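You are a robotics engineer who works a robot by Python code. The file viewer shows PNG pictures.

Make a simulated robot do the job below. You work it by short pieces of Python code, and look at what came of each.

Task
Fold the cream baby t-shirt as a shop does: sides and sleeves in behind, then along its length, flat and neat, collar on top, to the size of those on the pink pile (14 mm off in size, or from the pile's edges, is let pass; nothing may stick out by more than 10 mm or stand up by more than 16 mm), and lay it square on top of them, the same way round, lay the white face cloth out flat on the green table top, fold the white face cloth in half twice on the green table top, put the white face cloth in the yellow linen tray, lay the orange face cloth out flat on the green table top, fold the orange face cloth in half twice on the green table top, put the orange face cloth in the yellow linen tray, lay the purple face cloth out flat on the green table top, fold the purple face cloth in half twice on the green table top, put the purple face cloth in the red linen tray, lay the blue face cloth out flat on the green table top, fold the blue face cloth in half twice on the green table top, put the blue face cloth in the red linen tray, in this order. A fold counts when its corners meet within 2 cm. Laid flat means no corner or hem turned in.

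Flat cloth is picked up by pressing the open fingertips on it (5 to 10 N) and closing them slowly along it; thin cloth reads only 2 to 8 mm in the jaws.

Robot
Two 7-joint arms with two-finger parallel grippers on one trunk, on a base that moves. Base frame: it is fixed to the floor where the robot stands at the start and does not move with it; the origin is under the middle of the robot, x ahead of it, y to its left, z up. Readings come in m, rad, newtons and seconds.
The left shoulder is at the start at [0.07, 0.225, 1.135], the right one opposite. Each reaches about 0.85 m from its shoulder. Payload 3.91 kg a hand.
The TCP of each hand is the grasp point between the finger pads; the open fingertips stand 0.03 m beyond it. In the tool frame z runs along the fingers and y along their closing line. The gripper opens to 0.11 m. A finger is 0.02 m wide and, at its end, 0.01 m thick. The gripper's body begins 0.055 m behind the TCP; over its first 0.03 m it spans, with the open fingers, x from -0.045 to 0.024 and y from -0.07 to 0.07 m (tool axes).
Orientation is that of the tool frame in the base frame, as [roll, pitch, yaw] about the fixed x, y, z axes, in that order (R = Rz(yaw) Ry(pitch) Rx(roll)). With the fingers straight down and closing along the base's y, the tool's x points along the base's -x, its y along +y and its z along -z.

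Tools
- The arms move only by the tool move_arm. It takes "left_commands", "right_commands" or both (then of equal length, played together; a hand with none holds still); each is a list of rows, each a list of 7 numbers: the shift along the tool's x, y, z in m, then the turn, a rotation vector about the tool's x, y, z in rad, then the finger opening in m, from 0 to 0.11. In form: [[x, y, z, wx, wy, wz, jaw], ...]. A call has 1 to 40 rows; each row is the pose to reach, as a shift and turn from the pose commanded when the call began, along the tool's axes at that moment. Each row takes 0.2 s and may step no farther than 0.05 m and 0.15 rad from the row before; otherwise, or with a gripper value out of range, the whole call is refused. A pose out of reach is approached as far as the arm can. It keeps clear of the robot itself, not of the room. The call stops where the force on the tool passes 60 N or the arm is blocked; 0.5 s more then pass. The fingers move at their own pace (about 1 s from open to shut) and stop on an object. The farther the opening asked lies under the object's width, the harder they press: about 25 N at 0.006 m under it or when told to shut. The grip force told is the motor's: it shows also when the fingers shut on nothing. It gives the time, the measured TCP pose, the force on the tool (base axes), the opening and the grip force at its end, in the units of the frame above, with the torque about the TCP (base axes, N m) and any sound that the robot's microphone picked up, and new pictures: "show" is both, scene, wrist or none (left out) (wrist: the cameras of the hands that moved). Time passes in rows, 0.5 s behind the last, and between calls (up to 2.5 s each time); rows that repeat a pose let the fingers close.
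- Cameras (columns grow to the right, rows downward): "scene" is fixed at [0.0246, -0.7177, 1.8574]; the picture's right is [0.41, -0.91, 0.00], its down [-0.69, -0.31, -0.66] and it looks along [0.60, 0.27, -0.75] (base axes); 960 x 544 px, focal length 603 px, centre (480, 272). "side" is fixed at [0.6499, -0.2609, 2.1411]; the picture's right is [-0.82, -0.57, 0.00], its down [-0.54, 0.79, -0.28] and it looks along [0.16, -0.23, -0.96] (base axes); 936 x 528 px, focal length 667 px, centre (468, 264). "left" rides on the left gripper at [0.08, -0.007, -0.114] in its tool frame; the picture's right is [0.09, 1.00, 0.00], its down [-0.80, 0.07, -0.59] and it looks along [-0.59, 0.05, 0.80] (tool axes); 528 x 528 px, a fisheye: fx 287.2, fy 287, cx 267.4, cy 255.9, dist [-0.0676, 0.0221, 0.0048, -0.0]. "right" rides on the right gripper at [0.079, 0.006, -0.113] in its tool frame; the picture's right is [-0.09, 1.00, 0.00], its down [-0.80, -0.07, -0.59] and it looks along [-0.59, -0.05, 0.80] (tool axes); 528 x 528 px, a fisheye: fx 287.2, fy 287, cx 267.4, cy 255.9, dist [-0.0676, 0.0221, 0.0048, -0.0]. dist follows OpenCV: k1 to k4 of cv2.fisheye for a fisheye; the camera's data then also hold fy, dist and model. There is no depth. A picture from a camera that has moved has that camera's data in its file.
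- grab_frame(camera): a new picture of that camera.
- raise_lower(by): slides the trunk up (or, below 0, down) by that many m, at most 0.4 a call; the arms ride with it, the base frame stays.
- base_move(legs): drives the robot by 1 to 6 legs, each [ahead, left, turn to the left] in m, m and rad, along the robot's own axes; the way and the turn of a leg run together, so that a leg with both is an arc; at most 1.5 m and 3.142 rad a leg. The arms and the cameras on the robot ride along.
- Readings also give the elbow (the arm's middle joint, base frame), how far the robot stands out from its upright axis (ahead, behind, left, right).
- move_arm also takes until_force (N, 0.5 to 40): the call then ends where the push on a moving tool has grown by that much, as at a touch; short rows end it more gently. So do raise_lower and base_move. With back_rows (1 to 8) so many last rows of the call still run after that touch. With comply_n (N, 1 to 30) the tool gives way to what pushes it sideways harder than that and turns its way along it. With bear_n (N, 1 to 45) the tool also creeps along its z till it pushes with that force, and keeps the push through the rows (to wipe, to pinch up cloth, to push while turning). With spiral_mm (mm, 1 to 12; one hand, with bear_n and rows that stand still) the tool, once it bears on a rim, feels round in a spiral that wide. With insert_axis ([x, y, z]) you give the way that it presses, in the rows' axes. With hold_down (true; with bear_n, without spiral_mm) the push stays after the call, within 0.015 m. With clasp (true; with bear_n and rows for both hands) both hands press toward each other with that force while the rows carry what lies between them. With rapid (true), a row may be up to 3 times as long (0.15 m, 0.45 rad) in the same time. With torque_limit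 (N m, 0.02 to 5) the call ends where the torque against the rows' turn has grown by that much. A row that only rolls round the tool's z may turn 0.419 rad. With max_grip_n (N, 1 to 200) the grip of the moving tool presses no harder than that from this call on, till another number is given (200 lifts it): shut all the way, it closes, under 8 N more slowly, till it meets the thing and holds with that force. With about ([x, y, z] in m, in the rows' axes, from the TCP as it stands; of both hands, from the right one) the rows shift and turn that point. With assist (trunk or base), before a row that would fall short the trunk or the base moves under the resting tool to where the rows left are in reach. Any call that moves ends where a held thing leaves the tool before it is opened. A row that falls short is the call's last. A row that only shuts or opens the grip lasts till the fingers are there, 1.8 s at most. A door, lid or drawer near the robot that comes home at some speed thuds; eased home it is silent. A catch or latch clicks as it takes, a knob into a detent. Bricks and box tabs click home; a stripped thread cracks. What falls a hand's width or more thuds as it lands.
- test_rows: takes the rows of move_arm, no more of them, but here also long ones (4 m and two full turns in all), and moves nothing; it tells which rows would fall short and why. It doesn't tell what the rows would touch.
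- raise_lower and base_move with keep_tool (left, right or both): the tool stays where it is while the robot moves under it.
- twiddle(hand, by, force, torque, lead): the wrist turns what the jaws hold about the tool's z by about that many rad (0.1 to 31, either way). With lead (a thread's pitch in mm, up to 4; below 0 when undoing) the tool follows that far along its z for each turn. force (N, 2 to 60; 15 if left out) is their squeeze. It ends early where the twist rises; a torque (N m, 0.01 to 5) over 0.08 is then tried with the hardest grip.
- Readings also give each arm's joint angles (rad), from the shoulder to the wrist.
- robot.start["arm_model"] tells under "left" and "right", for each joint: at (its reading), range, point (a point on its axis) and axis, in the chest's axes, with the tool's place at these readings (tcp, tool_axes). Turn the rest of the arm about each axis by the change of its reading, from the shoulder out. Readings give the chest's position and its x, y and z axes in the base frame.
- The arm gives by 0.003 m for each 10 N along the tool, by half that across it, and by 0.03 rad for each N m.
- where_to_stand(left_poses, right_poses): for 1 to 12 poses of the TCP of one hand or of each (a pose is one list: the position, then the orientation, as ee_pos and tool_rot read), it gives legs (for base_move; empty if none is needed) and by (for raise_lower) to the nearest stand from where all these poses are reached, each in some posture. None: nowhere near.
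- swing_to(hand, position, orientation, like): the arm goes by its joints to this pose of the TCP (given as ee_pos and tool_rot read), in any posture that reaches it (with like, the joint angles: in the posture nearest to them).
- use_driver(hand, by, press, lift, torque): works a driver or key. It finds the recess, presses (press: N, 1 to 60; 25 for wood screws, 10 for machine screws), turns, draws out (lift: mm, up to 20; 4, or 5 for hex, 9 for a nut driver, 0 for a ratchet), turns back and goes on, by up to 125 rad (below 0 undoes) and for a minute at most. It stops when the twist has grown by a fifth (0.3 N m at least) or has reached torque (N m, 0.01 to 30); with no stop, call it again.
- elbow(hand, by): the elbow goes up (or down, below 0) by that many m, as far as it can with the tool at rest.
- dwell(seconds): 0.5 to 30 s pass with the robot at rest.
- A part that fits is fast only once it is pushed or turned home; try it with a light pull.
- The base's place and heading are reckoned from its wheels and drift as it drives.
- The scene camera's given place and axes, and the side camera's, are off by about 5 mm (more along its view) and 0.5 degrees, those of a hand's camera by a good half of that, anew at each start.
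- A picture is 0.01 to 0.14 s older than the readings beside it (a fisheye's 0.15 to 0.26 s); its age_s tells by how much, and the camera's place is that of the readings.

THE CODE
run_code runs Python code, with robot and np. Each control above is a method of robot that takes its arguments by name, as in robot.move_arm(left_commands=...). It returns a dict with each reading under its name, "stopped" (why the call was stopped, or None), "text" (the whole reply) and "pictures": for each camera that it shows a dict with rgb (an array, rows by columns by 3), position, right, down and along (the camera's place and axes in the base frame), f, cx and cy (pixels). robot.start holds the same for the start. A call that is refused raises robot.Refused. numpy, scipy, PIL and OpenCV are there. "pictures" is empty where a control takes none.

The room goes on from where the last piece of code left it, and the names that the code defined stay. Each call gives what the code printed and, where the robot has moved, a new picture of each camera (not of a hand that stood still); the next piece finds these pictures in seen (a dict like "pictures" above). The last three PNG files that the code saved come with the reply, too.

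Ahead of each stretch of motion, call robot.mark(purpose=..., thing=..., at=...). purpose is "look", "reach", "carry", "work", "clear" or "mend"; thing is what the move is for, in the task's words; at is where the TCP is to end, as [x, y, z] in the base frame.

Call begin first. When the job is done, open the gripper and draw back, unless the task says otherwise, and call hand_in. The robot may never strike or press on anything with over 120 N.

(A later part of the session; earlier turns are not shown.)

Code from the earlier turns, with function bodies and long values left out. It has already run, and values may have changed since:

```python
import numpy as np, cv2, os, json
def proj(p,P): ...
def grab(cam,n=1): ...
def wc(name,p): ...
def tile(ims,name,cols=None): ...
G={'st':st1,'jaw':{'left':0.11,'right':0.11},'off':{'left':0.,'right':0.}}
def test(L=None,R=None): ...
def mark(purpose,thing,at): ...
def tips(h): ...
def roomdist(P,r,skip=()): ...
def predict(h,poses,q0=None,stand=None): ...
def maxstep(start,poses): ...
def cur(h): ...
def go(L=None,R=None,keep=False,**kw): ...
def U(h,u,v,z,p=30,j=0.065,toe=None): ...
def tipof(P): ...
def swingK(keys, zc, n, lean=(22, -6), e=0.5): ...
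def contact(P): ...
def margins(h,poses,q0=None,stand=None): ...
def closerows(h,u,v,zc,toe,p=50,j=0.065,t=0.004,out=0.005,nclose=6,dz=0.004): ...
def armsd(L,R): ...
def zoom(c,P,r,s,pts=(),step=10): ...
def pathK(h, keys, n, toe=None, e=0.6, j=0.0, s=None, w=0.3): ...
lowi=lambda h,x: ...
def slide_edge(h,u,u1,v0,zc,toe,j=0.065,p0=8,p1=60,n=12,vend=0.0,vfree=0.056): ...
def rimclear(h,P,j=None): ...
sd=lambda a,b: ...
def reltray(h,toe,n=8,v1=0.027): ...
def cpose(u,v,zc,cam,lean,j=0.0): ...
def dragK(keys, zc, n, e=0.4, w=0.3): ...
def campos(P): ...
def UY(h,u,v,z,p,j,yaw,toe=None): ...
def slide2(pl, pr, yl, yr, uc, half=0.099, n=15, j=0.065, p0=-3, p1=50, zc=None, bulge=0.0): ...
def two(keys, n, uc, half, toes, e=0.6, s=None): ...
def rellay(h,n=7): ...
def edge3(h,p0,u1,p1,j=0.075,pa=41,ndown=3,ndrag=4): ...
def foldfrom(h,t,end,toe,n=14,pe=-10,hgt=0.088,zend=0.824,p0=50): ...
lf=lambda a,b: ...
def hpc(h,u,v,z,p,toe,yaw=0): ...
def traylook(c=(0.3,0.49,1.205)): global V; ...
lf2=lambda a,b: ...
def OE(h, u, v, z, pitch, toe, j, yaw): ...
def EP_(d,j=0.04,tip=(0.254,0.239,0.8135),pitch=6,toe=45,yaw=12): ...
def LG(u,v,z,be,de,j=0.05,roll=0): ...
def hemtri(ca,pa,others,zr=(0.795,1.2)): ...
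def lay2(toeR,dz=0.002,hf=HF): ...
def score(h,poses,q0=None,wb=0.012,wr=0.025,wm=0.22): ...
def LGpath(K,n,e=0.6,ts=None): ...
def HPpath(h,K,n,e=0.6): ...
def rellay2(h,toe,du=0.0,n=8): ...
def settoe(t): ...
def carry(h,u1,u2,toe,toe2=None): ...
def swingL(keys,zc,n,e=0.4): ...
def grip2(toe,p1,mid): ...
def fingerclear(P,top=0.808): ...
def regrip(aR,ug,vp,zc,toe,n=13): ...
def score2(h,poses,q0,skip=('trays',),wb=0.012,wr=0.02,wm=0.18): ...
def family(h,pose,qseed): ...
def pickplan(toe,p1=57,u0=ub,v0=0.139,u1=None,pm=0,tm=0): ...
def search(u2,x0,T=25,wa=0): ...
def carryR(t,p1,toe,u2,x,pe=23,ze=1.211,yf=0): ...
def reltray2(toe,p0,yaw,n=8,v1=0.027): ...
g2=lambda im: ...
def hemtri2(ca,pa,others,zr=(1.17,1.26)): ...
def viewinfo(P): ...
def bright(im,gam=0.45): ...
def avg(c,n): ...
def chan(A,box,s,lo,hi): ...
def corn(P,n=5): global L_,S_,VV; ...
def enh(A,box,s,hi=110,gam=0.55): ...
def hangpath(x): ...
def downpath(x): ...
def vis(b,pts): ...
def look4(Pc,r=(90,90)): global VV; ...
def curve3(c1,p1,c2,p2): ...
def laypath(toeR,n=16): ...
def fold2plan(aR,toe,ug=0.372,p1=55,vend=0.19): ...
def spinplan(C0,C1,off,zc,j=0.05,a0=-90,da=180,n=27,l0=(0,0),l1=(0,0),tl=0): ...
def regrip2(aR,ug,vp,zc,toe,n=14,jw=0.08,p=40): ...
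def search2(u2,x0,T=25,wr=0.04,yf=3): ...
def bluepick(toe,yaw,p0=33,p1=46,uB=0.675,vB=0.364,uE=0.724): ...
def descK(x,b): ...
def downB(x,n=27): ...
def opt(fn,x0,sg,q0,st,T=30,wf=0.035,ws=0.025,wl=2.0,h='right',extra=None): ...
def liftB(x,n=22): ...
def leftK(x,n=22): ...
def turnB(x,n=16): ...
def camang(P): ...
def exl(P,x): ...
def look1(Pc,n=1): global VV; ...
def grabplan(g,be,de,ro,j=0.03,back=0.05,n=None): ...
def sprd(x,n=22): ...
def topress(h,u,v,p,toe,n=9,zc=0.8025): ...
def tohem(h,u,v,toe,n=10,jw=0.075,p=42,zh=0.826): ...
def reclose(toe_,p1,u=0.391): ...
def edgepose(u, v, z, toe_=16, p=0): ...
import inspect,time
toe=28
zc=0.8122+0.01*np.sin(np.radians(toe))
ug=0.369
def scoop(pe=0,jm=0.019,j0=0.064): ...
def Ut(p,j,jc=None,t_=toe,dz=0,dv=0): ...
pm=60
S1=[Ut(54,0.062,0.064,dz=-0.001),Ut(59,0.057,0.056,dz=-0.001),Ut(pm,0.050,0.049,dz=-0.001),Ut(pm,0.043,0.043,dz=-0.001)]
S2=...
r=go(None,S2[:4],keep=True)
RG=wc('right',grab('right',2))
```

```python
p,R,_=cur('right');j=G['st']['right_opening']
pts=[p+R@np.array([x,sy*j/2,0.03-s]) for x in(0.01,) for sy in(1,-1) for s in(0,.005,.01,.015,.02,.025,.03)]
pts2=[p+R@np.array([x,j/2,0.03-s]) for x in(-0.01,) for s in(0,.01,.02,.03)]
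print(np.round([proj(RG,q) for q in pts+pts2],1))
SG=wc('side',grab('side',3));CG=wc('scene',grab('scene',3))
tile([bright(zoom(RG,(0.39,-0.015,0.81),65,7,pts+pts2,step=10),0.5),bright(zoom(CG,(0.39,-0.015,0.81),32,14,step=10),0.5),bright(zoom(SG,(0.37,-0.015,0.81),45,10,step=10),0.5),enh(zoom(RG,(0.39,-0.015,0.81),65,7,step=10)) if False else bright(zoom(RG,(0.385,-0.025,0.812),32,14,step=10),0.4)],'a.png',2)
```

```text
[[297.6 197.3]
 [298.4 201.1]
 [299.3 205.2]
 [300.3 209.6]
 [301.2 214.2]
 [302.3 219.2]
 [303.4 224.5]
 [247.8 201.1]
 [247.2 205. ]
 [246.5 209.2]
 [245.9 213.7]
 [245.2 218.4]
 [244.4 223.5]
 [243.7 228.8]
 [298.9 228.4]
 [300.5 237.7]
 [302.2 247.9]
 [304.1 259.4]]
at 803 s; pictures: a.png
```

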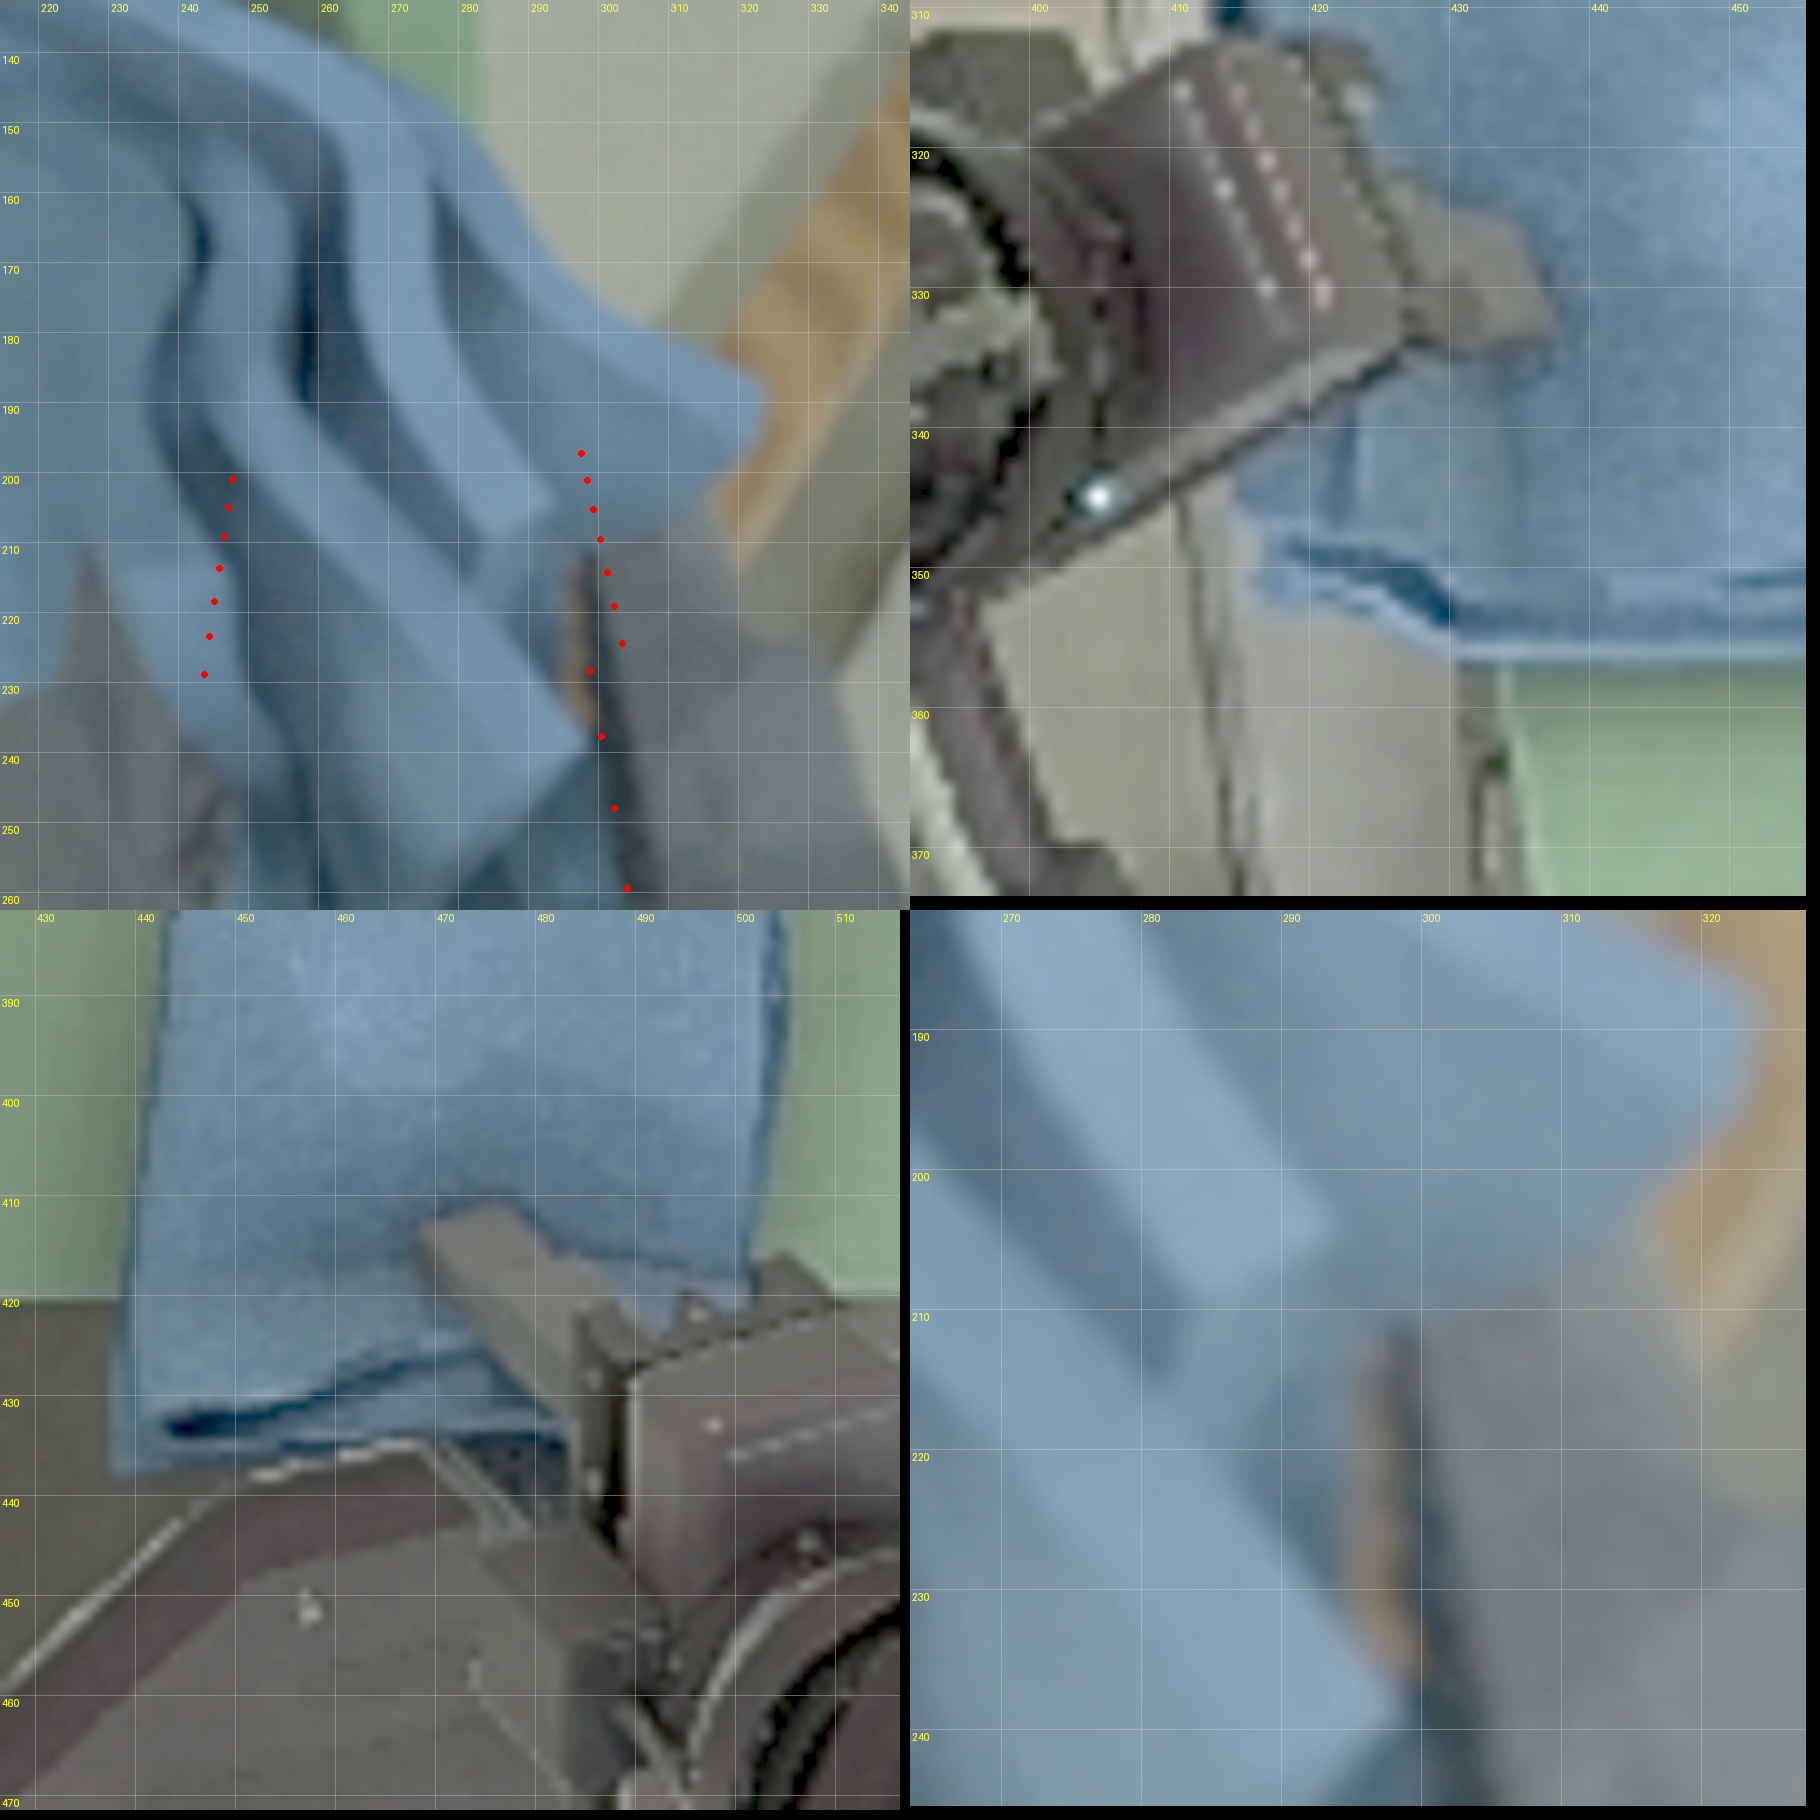

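```python
S3=[Ut(p,j,dz=dz) for p,j,dz in[(28,.0256,0.0),(21,.0222,0.0),(14,.0222,0.0),(8,.0188,0.0),(4,.0188,0.0)]]
print(maxstep(cur('right'),S3),margins('right',S3))
mark('reach','blue face cloth',S3[-1][0])
r=go(None,S3,keep=True)
print(r['stopped']);print(tips('right'))
RG=wc('right',grab('right',2));p,R,_=cur('right');j=G['st']['right_opening']
pts=[p+R@np.array([x,sy*j/2,0.03-s]) for x in(0.01,) for sy in(1,-1) for s in(0,.01,.02,.03)]
SG=wc('side',grab('side',3));CG=wc('scene',grab('scene',3))
tile([bright(zoom(RG,(0.39,-0.005,0.82),65,7,pts,step=10),0.5),bright(zoom(CG,(0.39,-0.005,0.81),32,14,step=10),0.5),bright(zoom(SG,(0.37,-0.005,0.81),45,10,step=10),0.5)],'a.png',2)
```

```text
0.872664625997165 mar 0.62@2 j3 body 0.056@2 err 0.000 pile 0.028 q [ 0.26  0.72 -1.34  1.87 -0.38 -0.67  0.43]
  > right joints allow a turn about the tool's z of: [3.84, -4.189]
  > stops so far: 1
L tcp [0.1519 0.0675 1.0132] cam 180 lean [  0.7 -42. ] jaw 0.0397 gf 0.1 F [-4.1 -0.8 -3.3] q [-0.66 -0.08  0.13  2.36 -0.42 -0.94 -1.48] elb [ 0.25 -0.4   1.13]
R tcp [ 0.3825 -0.0083  0.8429] cam 2 lean [27.9 -3.3] jaw 0.0249 gf 0.1 F [ 1.1 -4.   2.3] q [ 0.26  0.72 -1.34  1.87 -0.38 -0.68  0.42] elb [ 0.8  -0.04  1.15]
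None
[[ 0.369   0.0145  0.8177]
 [ 0.369   0.006   0.8171]
 [ 0.369  -0.0188  0.8154]
 [ 0.369  -0.0273  0.8148]]
at 805 s; pictures: scene, right, side, a.png
```

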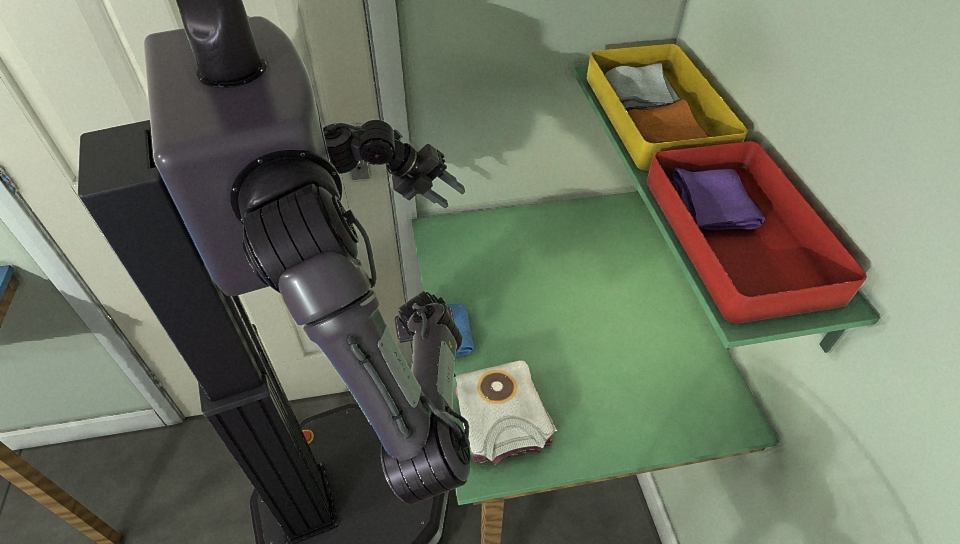

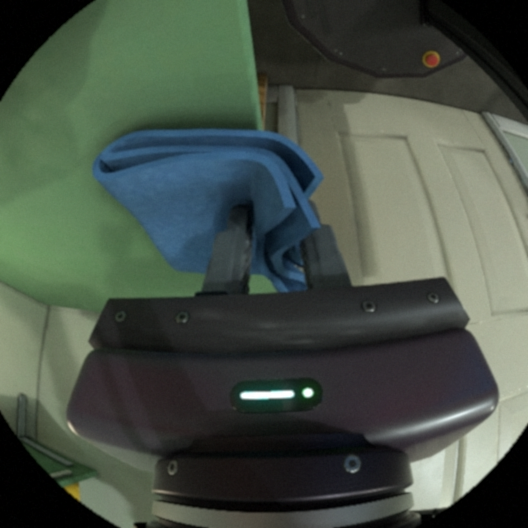

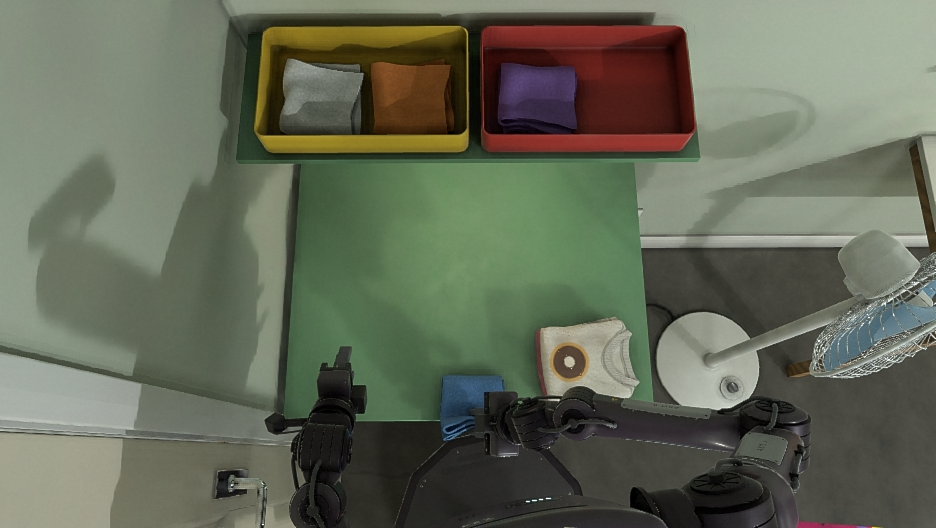

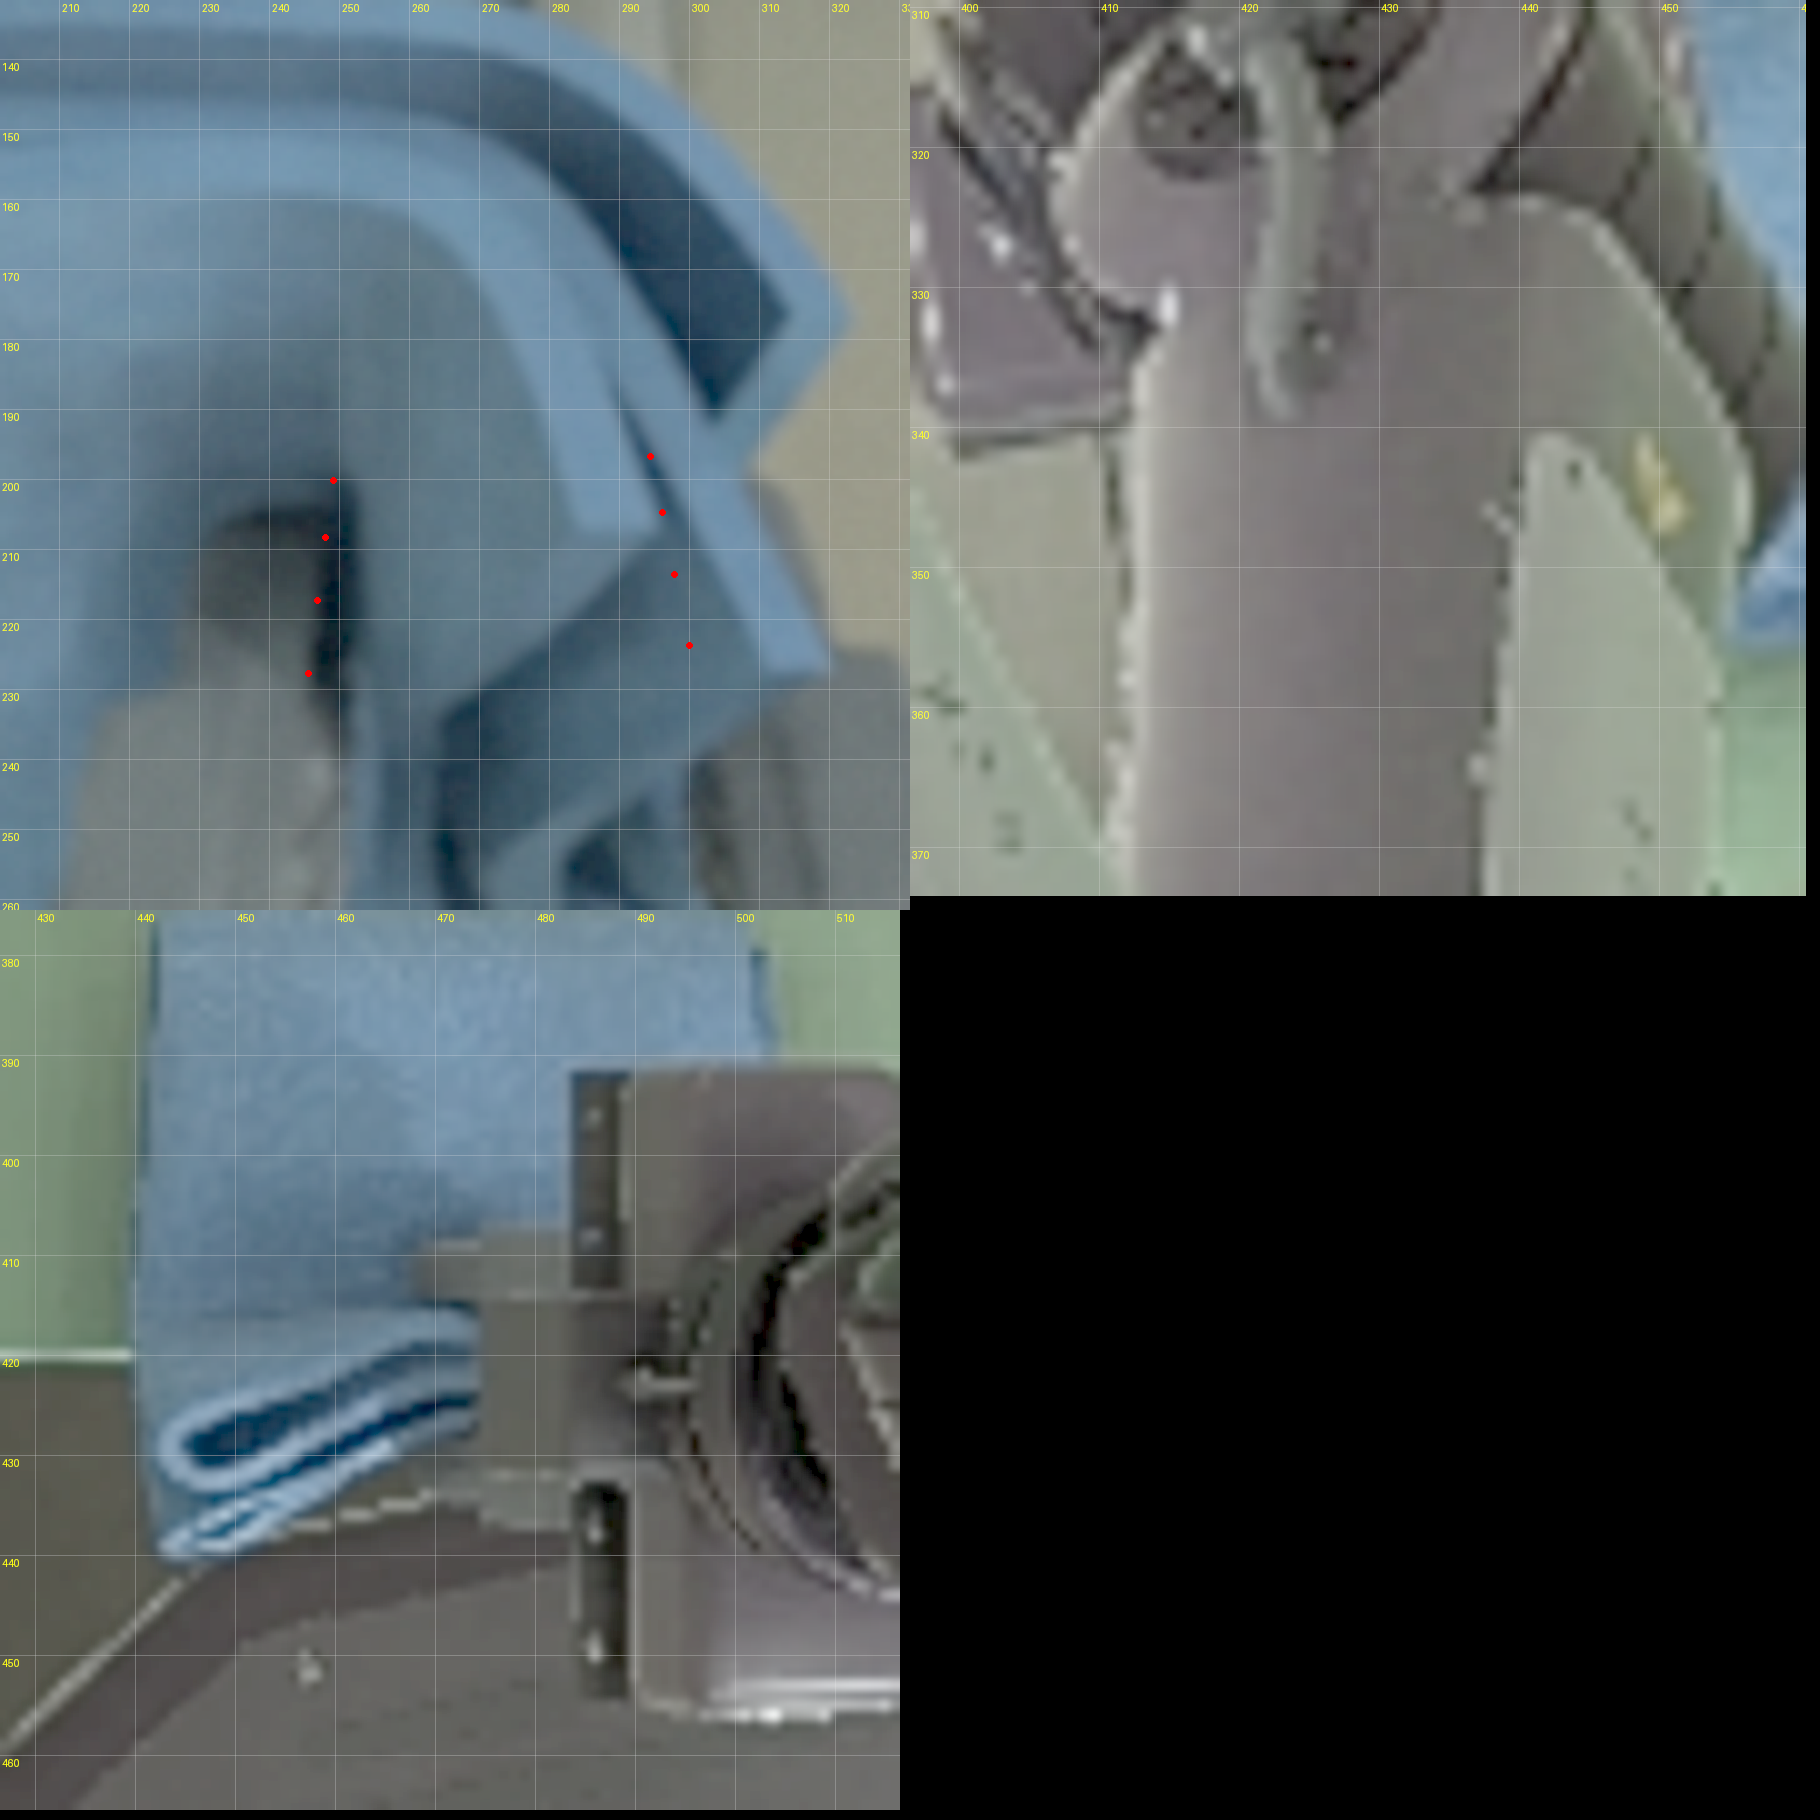

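```python
V={c:wc(c,grab(c,3)) for c in('right','side','scene')}
print(G['st']['right_opening'],G['jaw'])
tile([bright(zoom(V['right'],(0.40,0.0,0.815),125,4,step=20),0.55),bright(zoom(V['right'],(0.38,-0.012,0.835),42,12,step=10),0.45),bright(zoom(V['side'],(0.345,-0.015,0.82),25,20,step=5),0.5)],'a.png',2)
```

```text
0.0249 {'left': 0.04, 'right': 0.0222}
at 805 s; pictures: none, as the robot has not moved
```

```python
tile([bright(zoom(V['right'],(0.40,0.0,0.815),115,4,step=20),0.55),bright(zoom(V['right'],(0.38,-0.012,0.835),38,12,step=10),0.45),bright(zoom(V['side'],(0.345,-0.015,0.82),23,20,step=5),0.5)],'a.png',2)
```

```text
at 805 s; pictures: a.png
```

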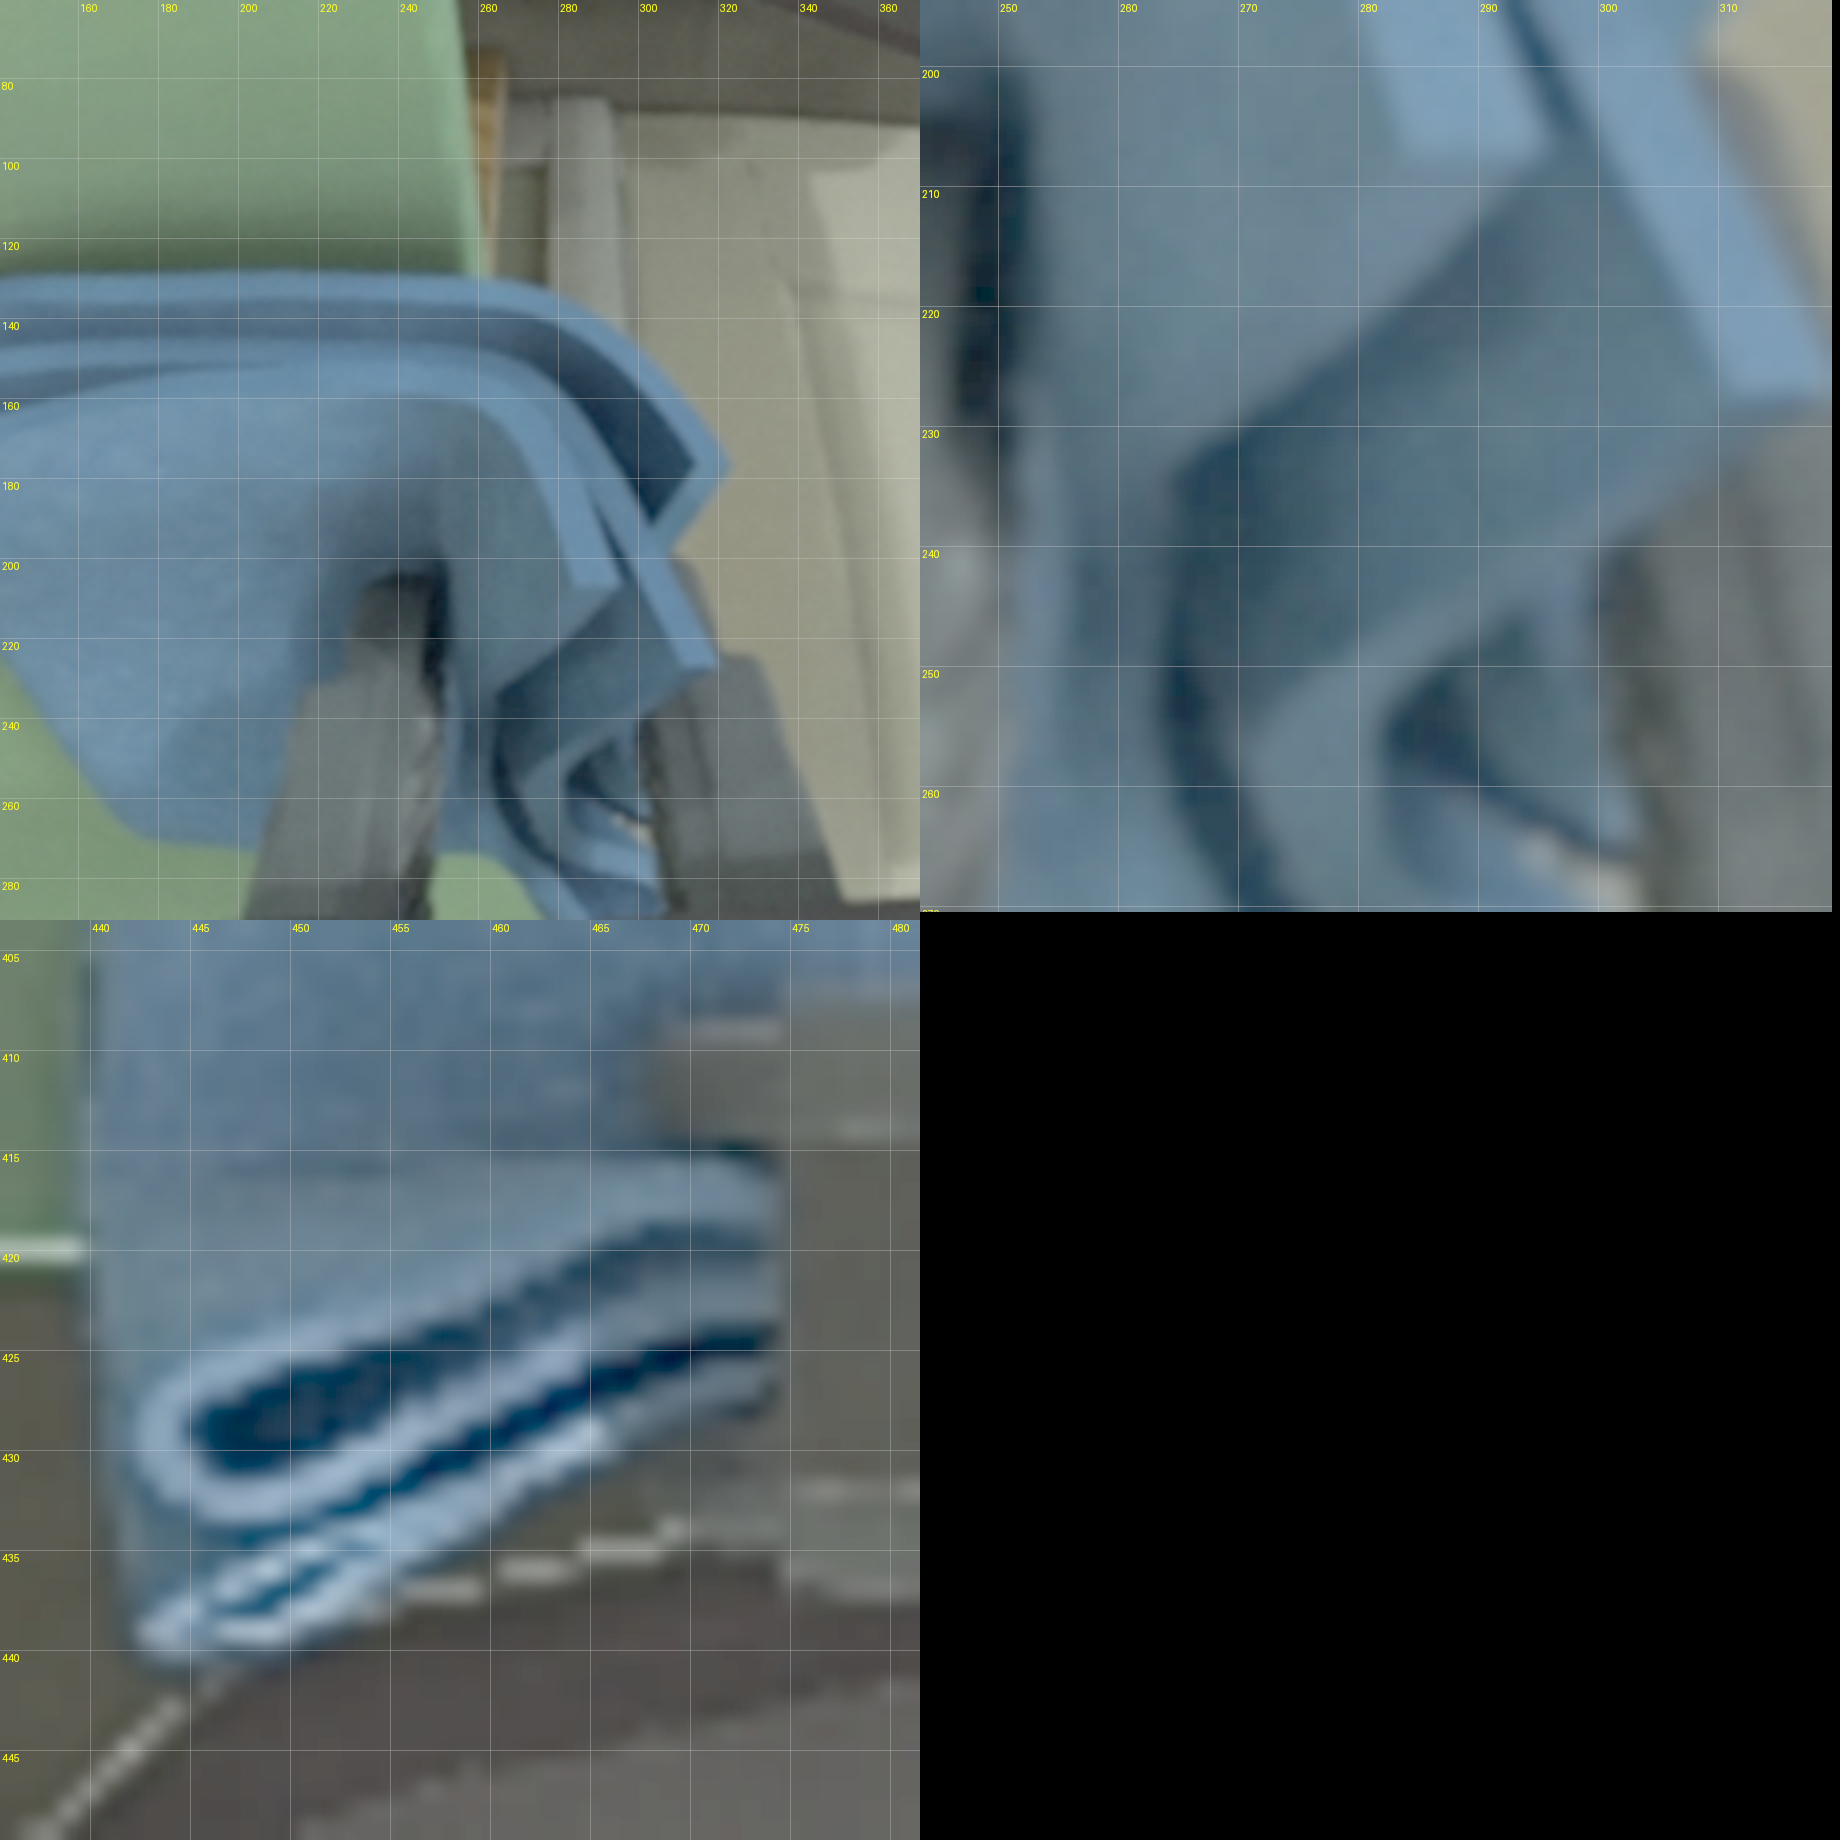

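```python
p1=4
CL=[Ut(p1,0.023,0.0,dv=0.002),Ut(p1,0.018,0.0,dv=0.0015),Ut(p1,0.013,0.0,dv=0.001),Ut(p1,0.012,0.0,dv=0.001,dz=0.0005),Ut(p1,0.012,0.0,dv=0.001,dz=0.0005)]
mark('reach','blue face cloth',CL[-1][0])
r=go(None,CL,keep=True)
print(r['stopped']);print(tips('right'))
V={c:wc(c,grab(c,3)) for c in('right','side','scene')}
tile([bright(zoom(V['right'],(0.40,0.0,0.815),115,4,step=20),0.55),bright(zoom(V['side'],(0.345,-0.015,0.82),23,20,step=5),0.5)],'a.png',2)
```

```text
  > right joints allow a turn about the tool's z of: [3.84, -4.189]
  > stops so far: 1
L tcp [0.1519 0.0676 1.0132] cam 180 lean [  0.7 -42. ] jaw 0.0397 gf 0.1 F [-4.1 -1.2 -3.5] q [-0.66 -0.08  0.13  2.36 -0.42 -0.94 -1.48] elb [ 0.25 -0.4   1.13]
R tcp [ 0.3825 -0.0045  0.8438] cam 2 lean [28.  -3.2] jaw 0.0112 gf 24.6 F [ 0.4 -1.9  4.4] q [ 0.26  0.72 -1.33  1.87 -0.39 -0.67  0.43] elb [ 0.8  -0.04  1.15]
None
[[ 0.369   0.0121  0.818 ]
 [ 0.369   0.0036  0.8174]
 [ 0.369  -0.0076  0.8166]
 [ 0.369  -0.0161  0.816 ]]
at 806 s; pictures: scene, right, side, a.png
```

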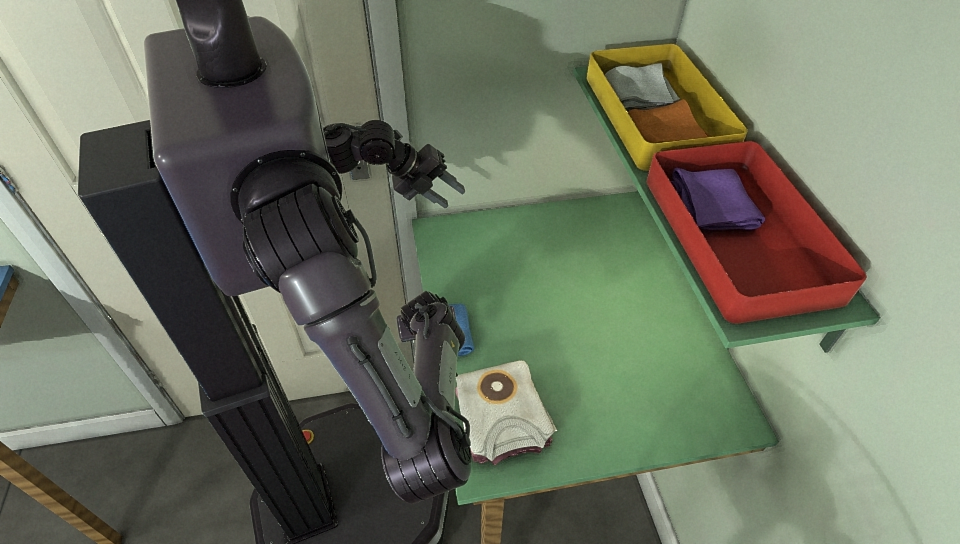

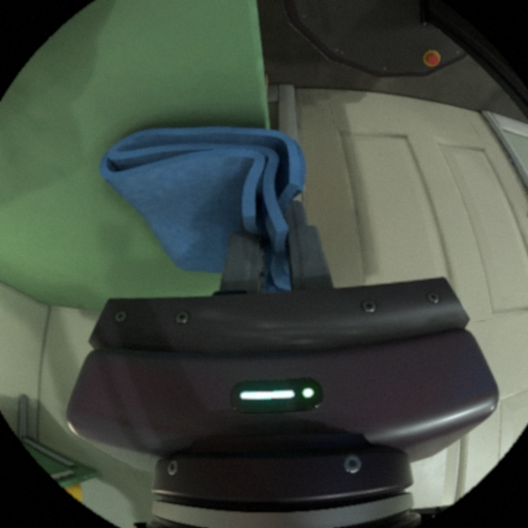

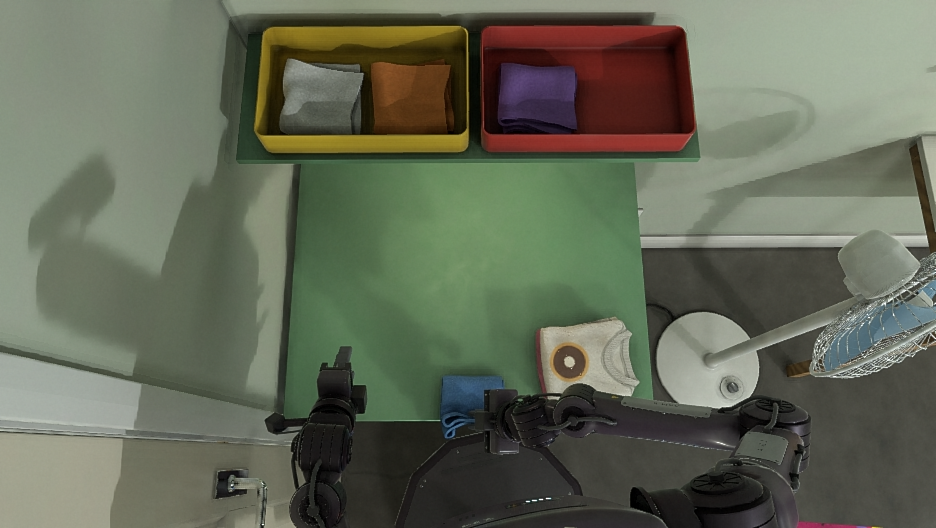

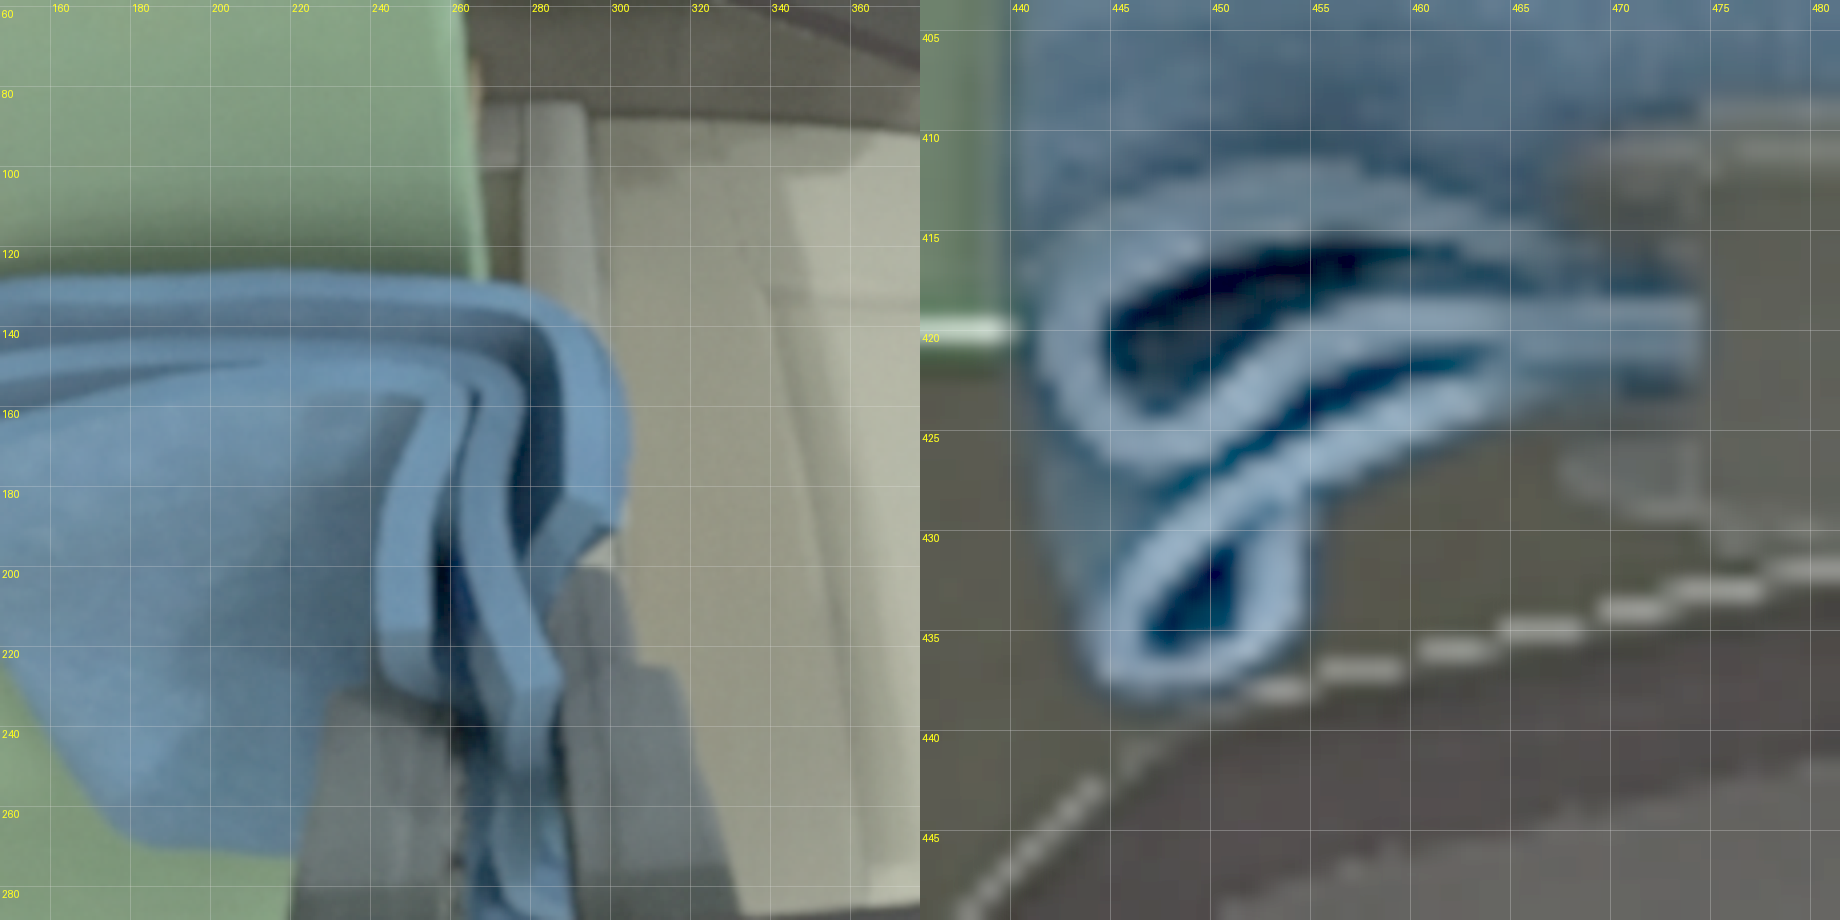

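```python
t=tips('right')[1:3].mean(0);q2=np.array(G['st']['right_joints']) if 'right_joints' in G['st'] else None
print([k for k in G['st'].keys() if 'right' in k]);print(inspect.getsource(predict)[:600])
```

```text
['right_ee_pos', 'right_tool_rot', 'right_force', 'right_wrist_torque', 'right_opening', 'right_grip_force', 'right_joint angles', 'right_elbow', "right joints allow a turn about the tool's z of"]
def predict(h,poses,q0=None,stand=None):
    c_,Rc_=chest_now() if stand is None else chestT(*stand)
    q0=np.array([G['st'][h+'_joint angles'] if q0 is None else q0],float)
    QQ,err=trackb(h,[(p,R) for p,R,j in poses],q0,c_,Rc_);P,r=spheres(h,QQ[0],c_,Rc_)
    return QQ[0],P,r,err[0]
at 806 s; pictures: none, as the robot has not moved
```

```python
q2=np.array(G['st']['right_joint angles']);print(t,q2,p1,toe)
def carryR(t,p1,toe,u2,x,pe=26,ze=1.211,yf=0,dv=0.006):
    K=[(*t,p1,toe,0),(t[0],0.014,0.855,p1+3,toe,0),(t[0]+0.004+0.15*(x[3]-t[0]),0.072,0.927,(2*p1+x[0])/3+3,(2*toe+x[1])/3,x[2]*0.3),(x[3],x[4],1.08,x[0],x[1],x[2]),(x[8],x[9],1.32,x[5],x[6],x[7]),
       ((2*u2+x[8])/3,0.40,1.372,(x[5]+50)/2,(x[6]+toe)/2,x[7]*0.4+0.6*yf),(u2,0.495+dv/2,1.352,50,toe,yf),(u2,0.531+dv/2,1.302,44,toe,yf),(u2,0.527+dv,1.283,42,toe,yf),(u2,0.49+dv,1.267,36,toe,yf)]
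    A=pathK('right',K,32,e=0.5)
    B=pathK('right',[(u2,*k,toe,yf) for k in[(0.49+dv,1.267,36),(0.468+dv,1.243,31),(0.453+dv,ze,pe)]],6)
    return A,B
res=[]
for x0 in([45.6,26.3,22,0.388,0.246,49.4,21.3,18.9,0.443,0.292],[35,25,5,0.44,0.24,55,18,-10,0.52,0.29]):
    res.append(search2(0.612,np.array(x0),T=22,yf=5))
for b in res:print(rimclear('right',b[2][-4:]+b[3]),maxstep(cur('right'),b[2]+b[3]))
```

```text
[ 0.369 -0.002  0.817] [ 0.264  0.716 -1.328  1.871 -0.391 -0.67   0.429] 4 28
0.612 157 2.77 [56.627 26.939 28.406  0.361  0.213 46.851 30.157 17.297  0.45   0.29 ] mar 0.12@37 j4 body 0.068@4 err 0.000 shelf 0.026 trays -0.020 fan 0.040 pile 0.036 q [ 1.44  0.93 -1.08  1.09 -1.35  0.13  0.16]
0.612 115 3.79 [37.057 37.726 11.468  0.391  0.232 52.196 27.059 12.966  0.446  0.285] mar 0.09@37 j4 body 0.070@0 err 0.000 shelf 0.026 trays -0.020 fan 0.041 pile 0.036 q [ 1.41  0.92 -1.01  1.08 -1.37  0.09  0.14]
[0.08  0.066 0.053 0.041 0.036 0.029 0.021 0.014 0.008 0.004] 1.016896272722362
[0.08  0.066 0.053 0.041 0.036 0.029 0.021 0.014 0.008 0.004] 0.9883920265642612
at 806 s; pictures: none, as the robot has not moved
```

```python
xb=res[0][1]
for pe in(24,23):
    CA,CB=carryR(t,p1,toe,0.612,xb,pe=pe,yf=5)
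    print(pe,rimclear('right',CB),maxstep(cur('right'),CA+CB),margins('right',CA+CB))
CA,CB=carryR(t,p1,toe,0.612,xb,pe=23.5,yf=5)
Q,P,r_,e=predict('right',CA+CB);d=roomdist(P,r_)
print(np.round(d['trays'],3));print(np.round(d['fan'],3));print(np.round(np.abs(np.diff(np.vstack([q2,Q]),axis=0)).max(1),2))
print(np.round([tipof(x) for x in CA],3))
print(armsd([cur('left')]*len(CA),CA).min())
print(test(None,CA+CB))
```

```text
24 [0.035 0.028 0.021 0.015 0.01  0.006] 1.016896272722362 mar 0.10@37 j4 body 0.068@4 err 0.000 shelf 0.026 trays -0.020 fan 0.040 pile 0.036 q [ 1.49  0.9  -1.14  1.03 -1.37  0.16  0.16]
23 [0.035 0.027 0.02  0.015 0.01  0.007] 1.016896272722362 mar 0.09@37 j4 body 0.068@4 err 0.000 shelf 0.026 trays -0.020 fan 0.040 pile 0.036 q [ 1.52  0.89 -1.17  1.   -1.38  0.18  0.16]
[[ 0.496  0.465  0.438 ...  0.464  0.476  0.488]
 [ 0.496  0.465  0.437 ...  0.448  0.459  0.471]
 [ 0.496  0.464  0.436 ...  0.432  0.441  0.452]
 ...
 [ 0.496  0.449  0.402 ...  0.013 -0.006 -0.02 ]
 [ 0.496  0.448  0.401 ...  0.004 -0.016 -0.02 ]
 [ 0.496  0.448  0.401 ... -0.002 -0.02  -0.02 ]]
[[0.309 0.269 0.23  ... 0.548 0.56  0.572]
 [0.309 0.268 0.228 ... 0.548 0.56  0.572]
 [0.309 0.267 0.226 ... 0.548 0.56  0.571]
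 ...
 [0.309 0.257 0.21  ... 0.305 0.319 0.333]
 [0.309 0.258 0.211 ... 0.305 0.319 0.332]
 [0.309 0.258 0.212 ... 0.305 0.319 0.332]]
[0.04 0.05 0.05 0.06 0.1  0.1  0.1  0.12 0.11 0.11 0.09 0.08 0.13 0.17 0.18 0.16 0.13 0.1  0.06 0.08 0.1  0.11 0.11 0.11 0.12 0.12 0.11 0.16 0.12 0.03 0.04 0.1  0.02 0.03 0.02 0.03 0.04 0.03]
[[0.369 0.004 0.834]
 [0.369 0.012 0.852]
 [0.369 0.023 0.87 ]
 [0.37  0.037 0.887]
 [0.371 0.053 0.906]
 [0.372 0.071 0.926]
 [0.371 0.092 0.948]
 [0.37  0.116 0.972]
 [0.367 0.143 0.996]
 [0.364 0.169 1.022]
 [0.362 0.194 1.05 ]
 [0.361 0.213 1.079]
 [0.364 0.227 1.113]
 [0.372 0.238 1.153]
 [0.384 0.248 1.194]
 [0.4   0.257 1.235]
 [0.417 0.267 1.272]
 [0.435 0.278 1.302]
 [0.453 0.294 1.323]
 [0.477 0.314 1.341]
 [0.504 0.34  1.356]
 [0.531 0.368 1.367]
 [0.555 0.395 1.372]
 [0.575 0.424 1.371]
 [0.595 0.454 1.366]
 [0.609 0.482 1.358]
 [0.612 0.504 1.348]
 [0.612 0.525 1.327]
 [0.612 0.534 1.303]
 [0.612 0.533 1.281]
 [0.612 0.519 1.271]
 [0.612 0.496 1.267]]
0.19
every row is in reach
at 806 s; pictures: scene, side
```

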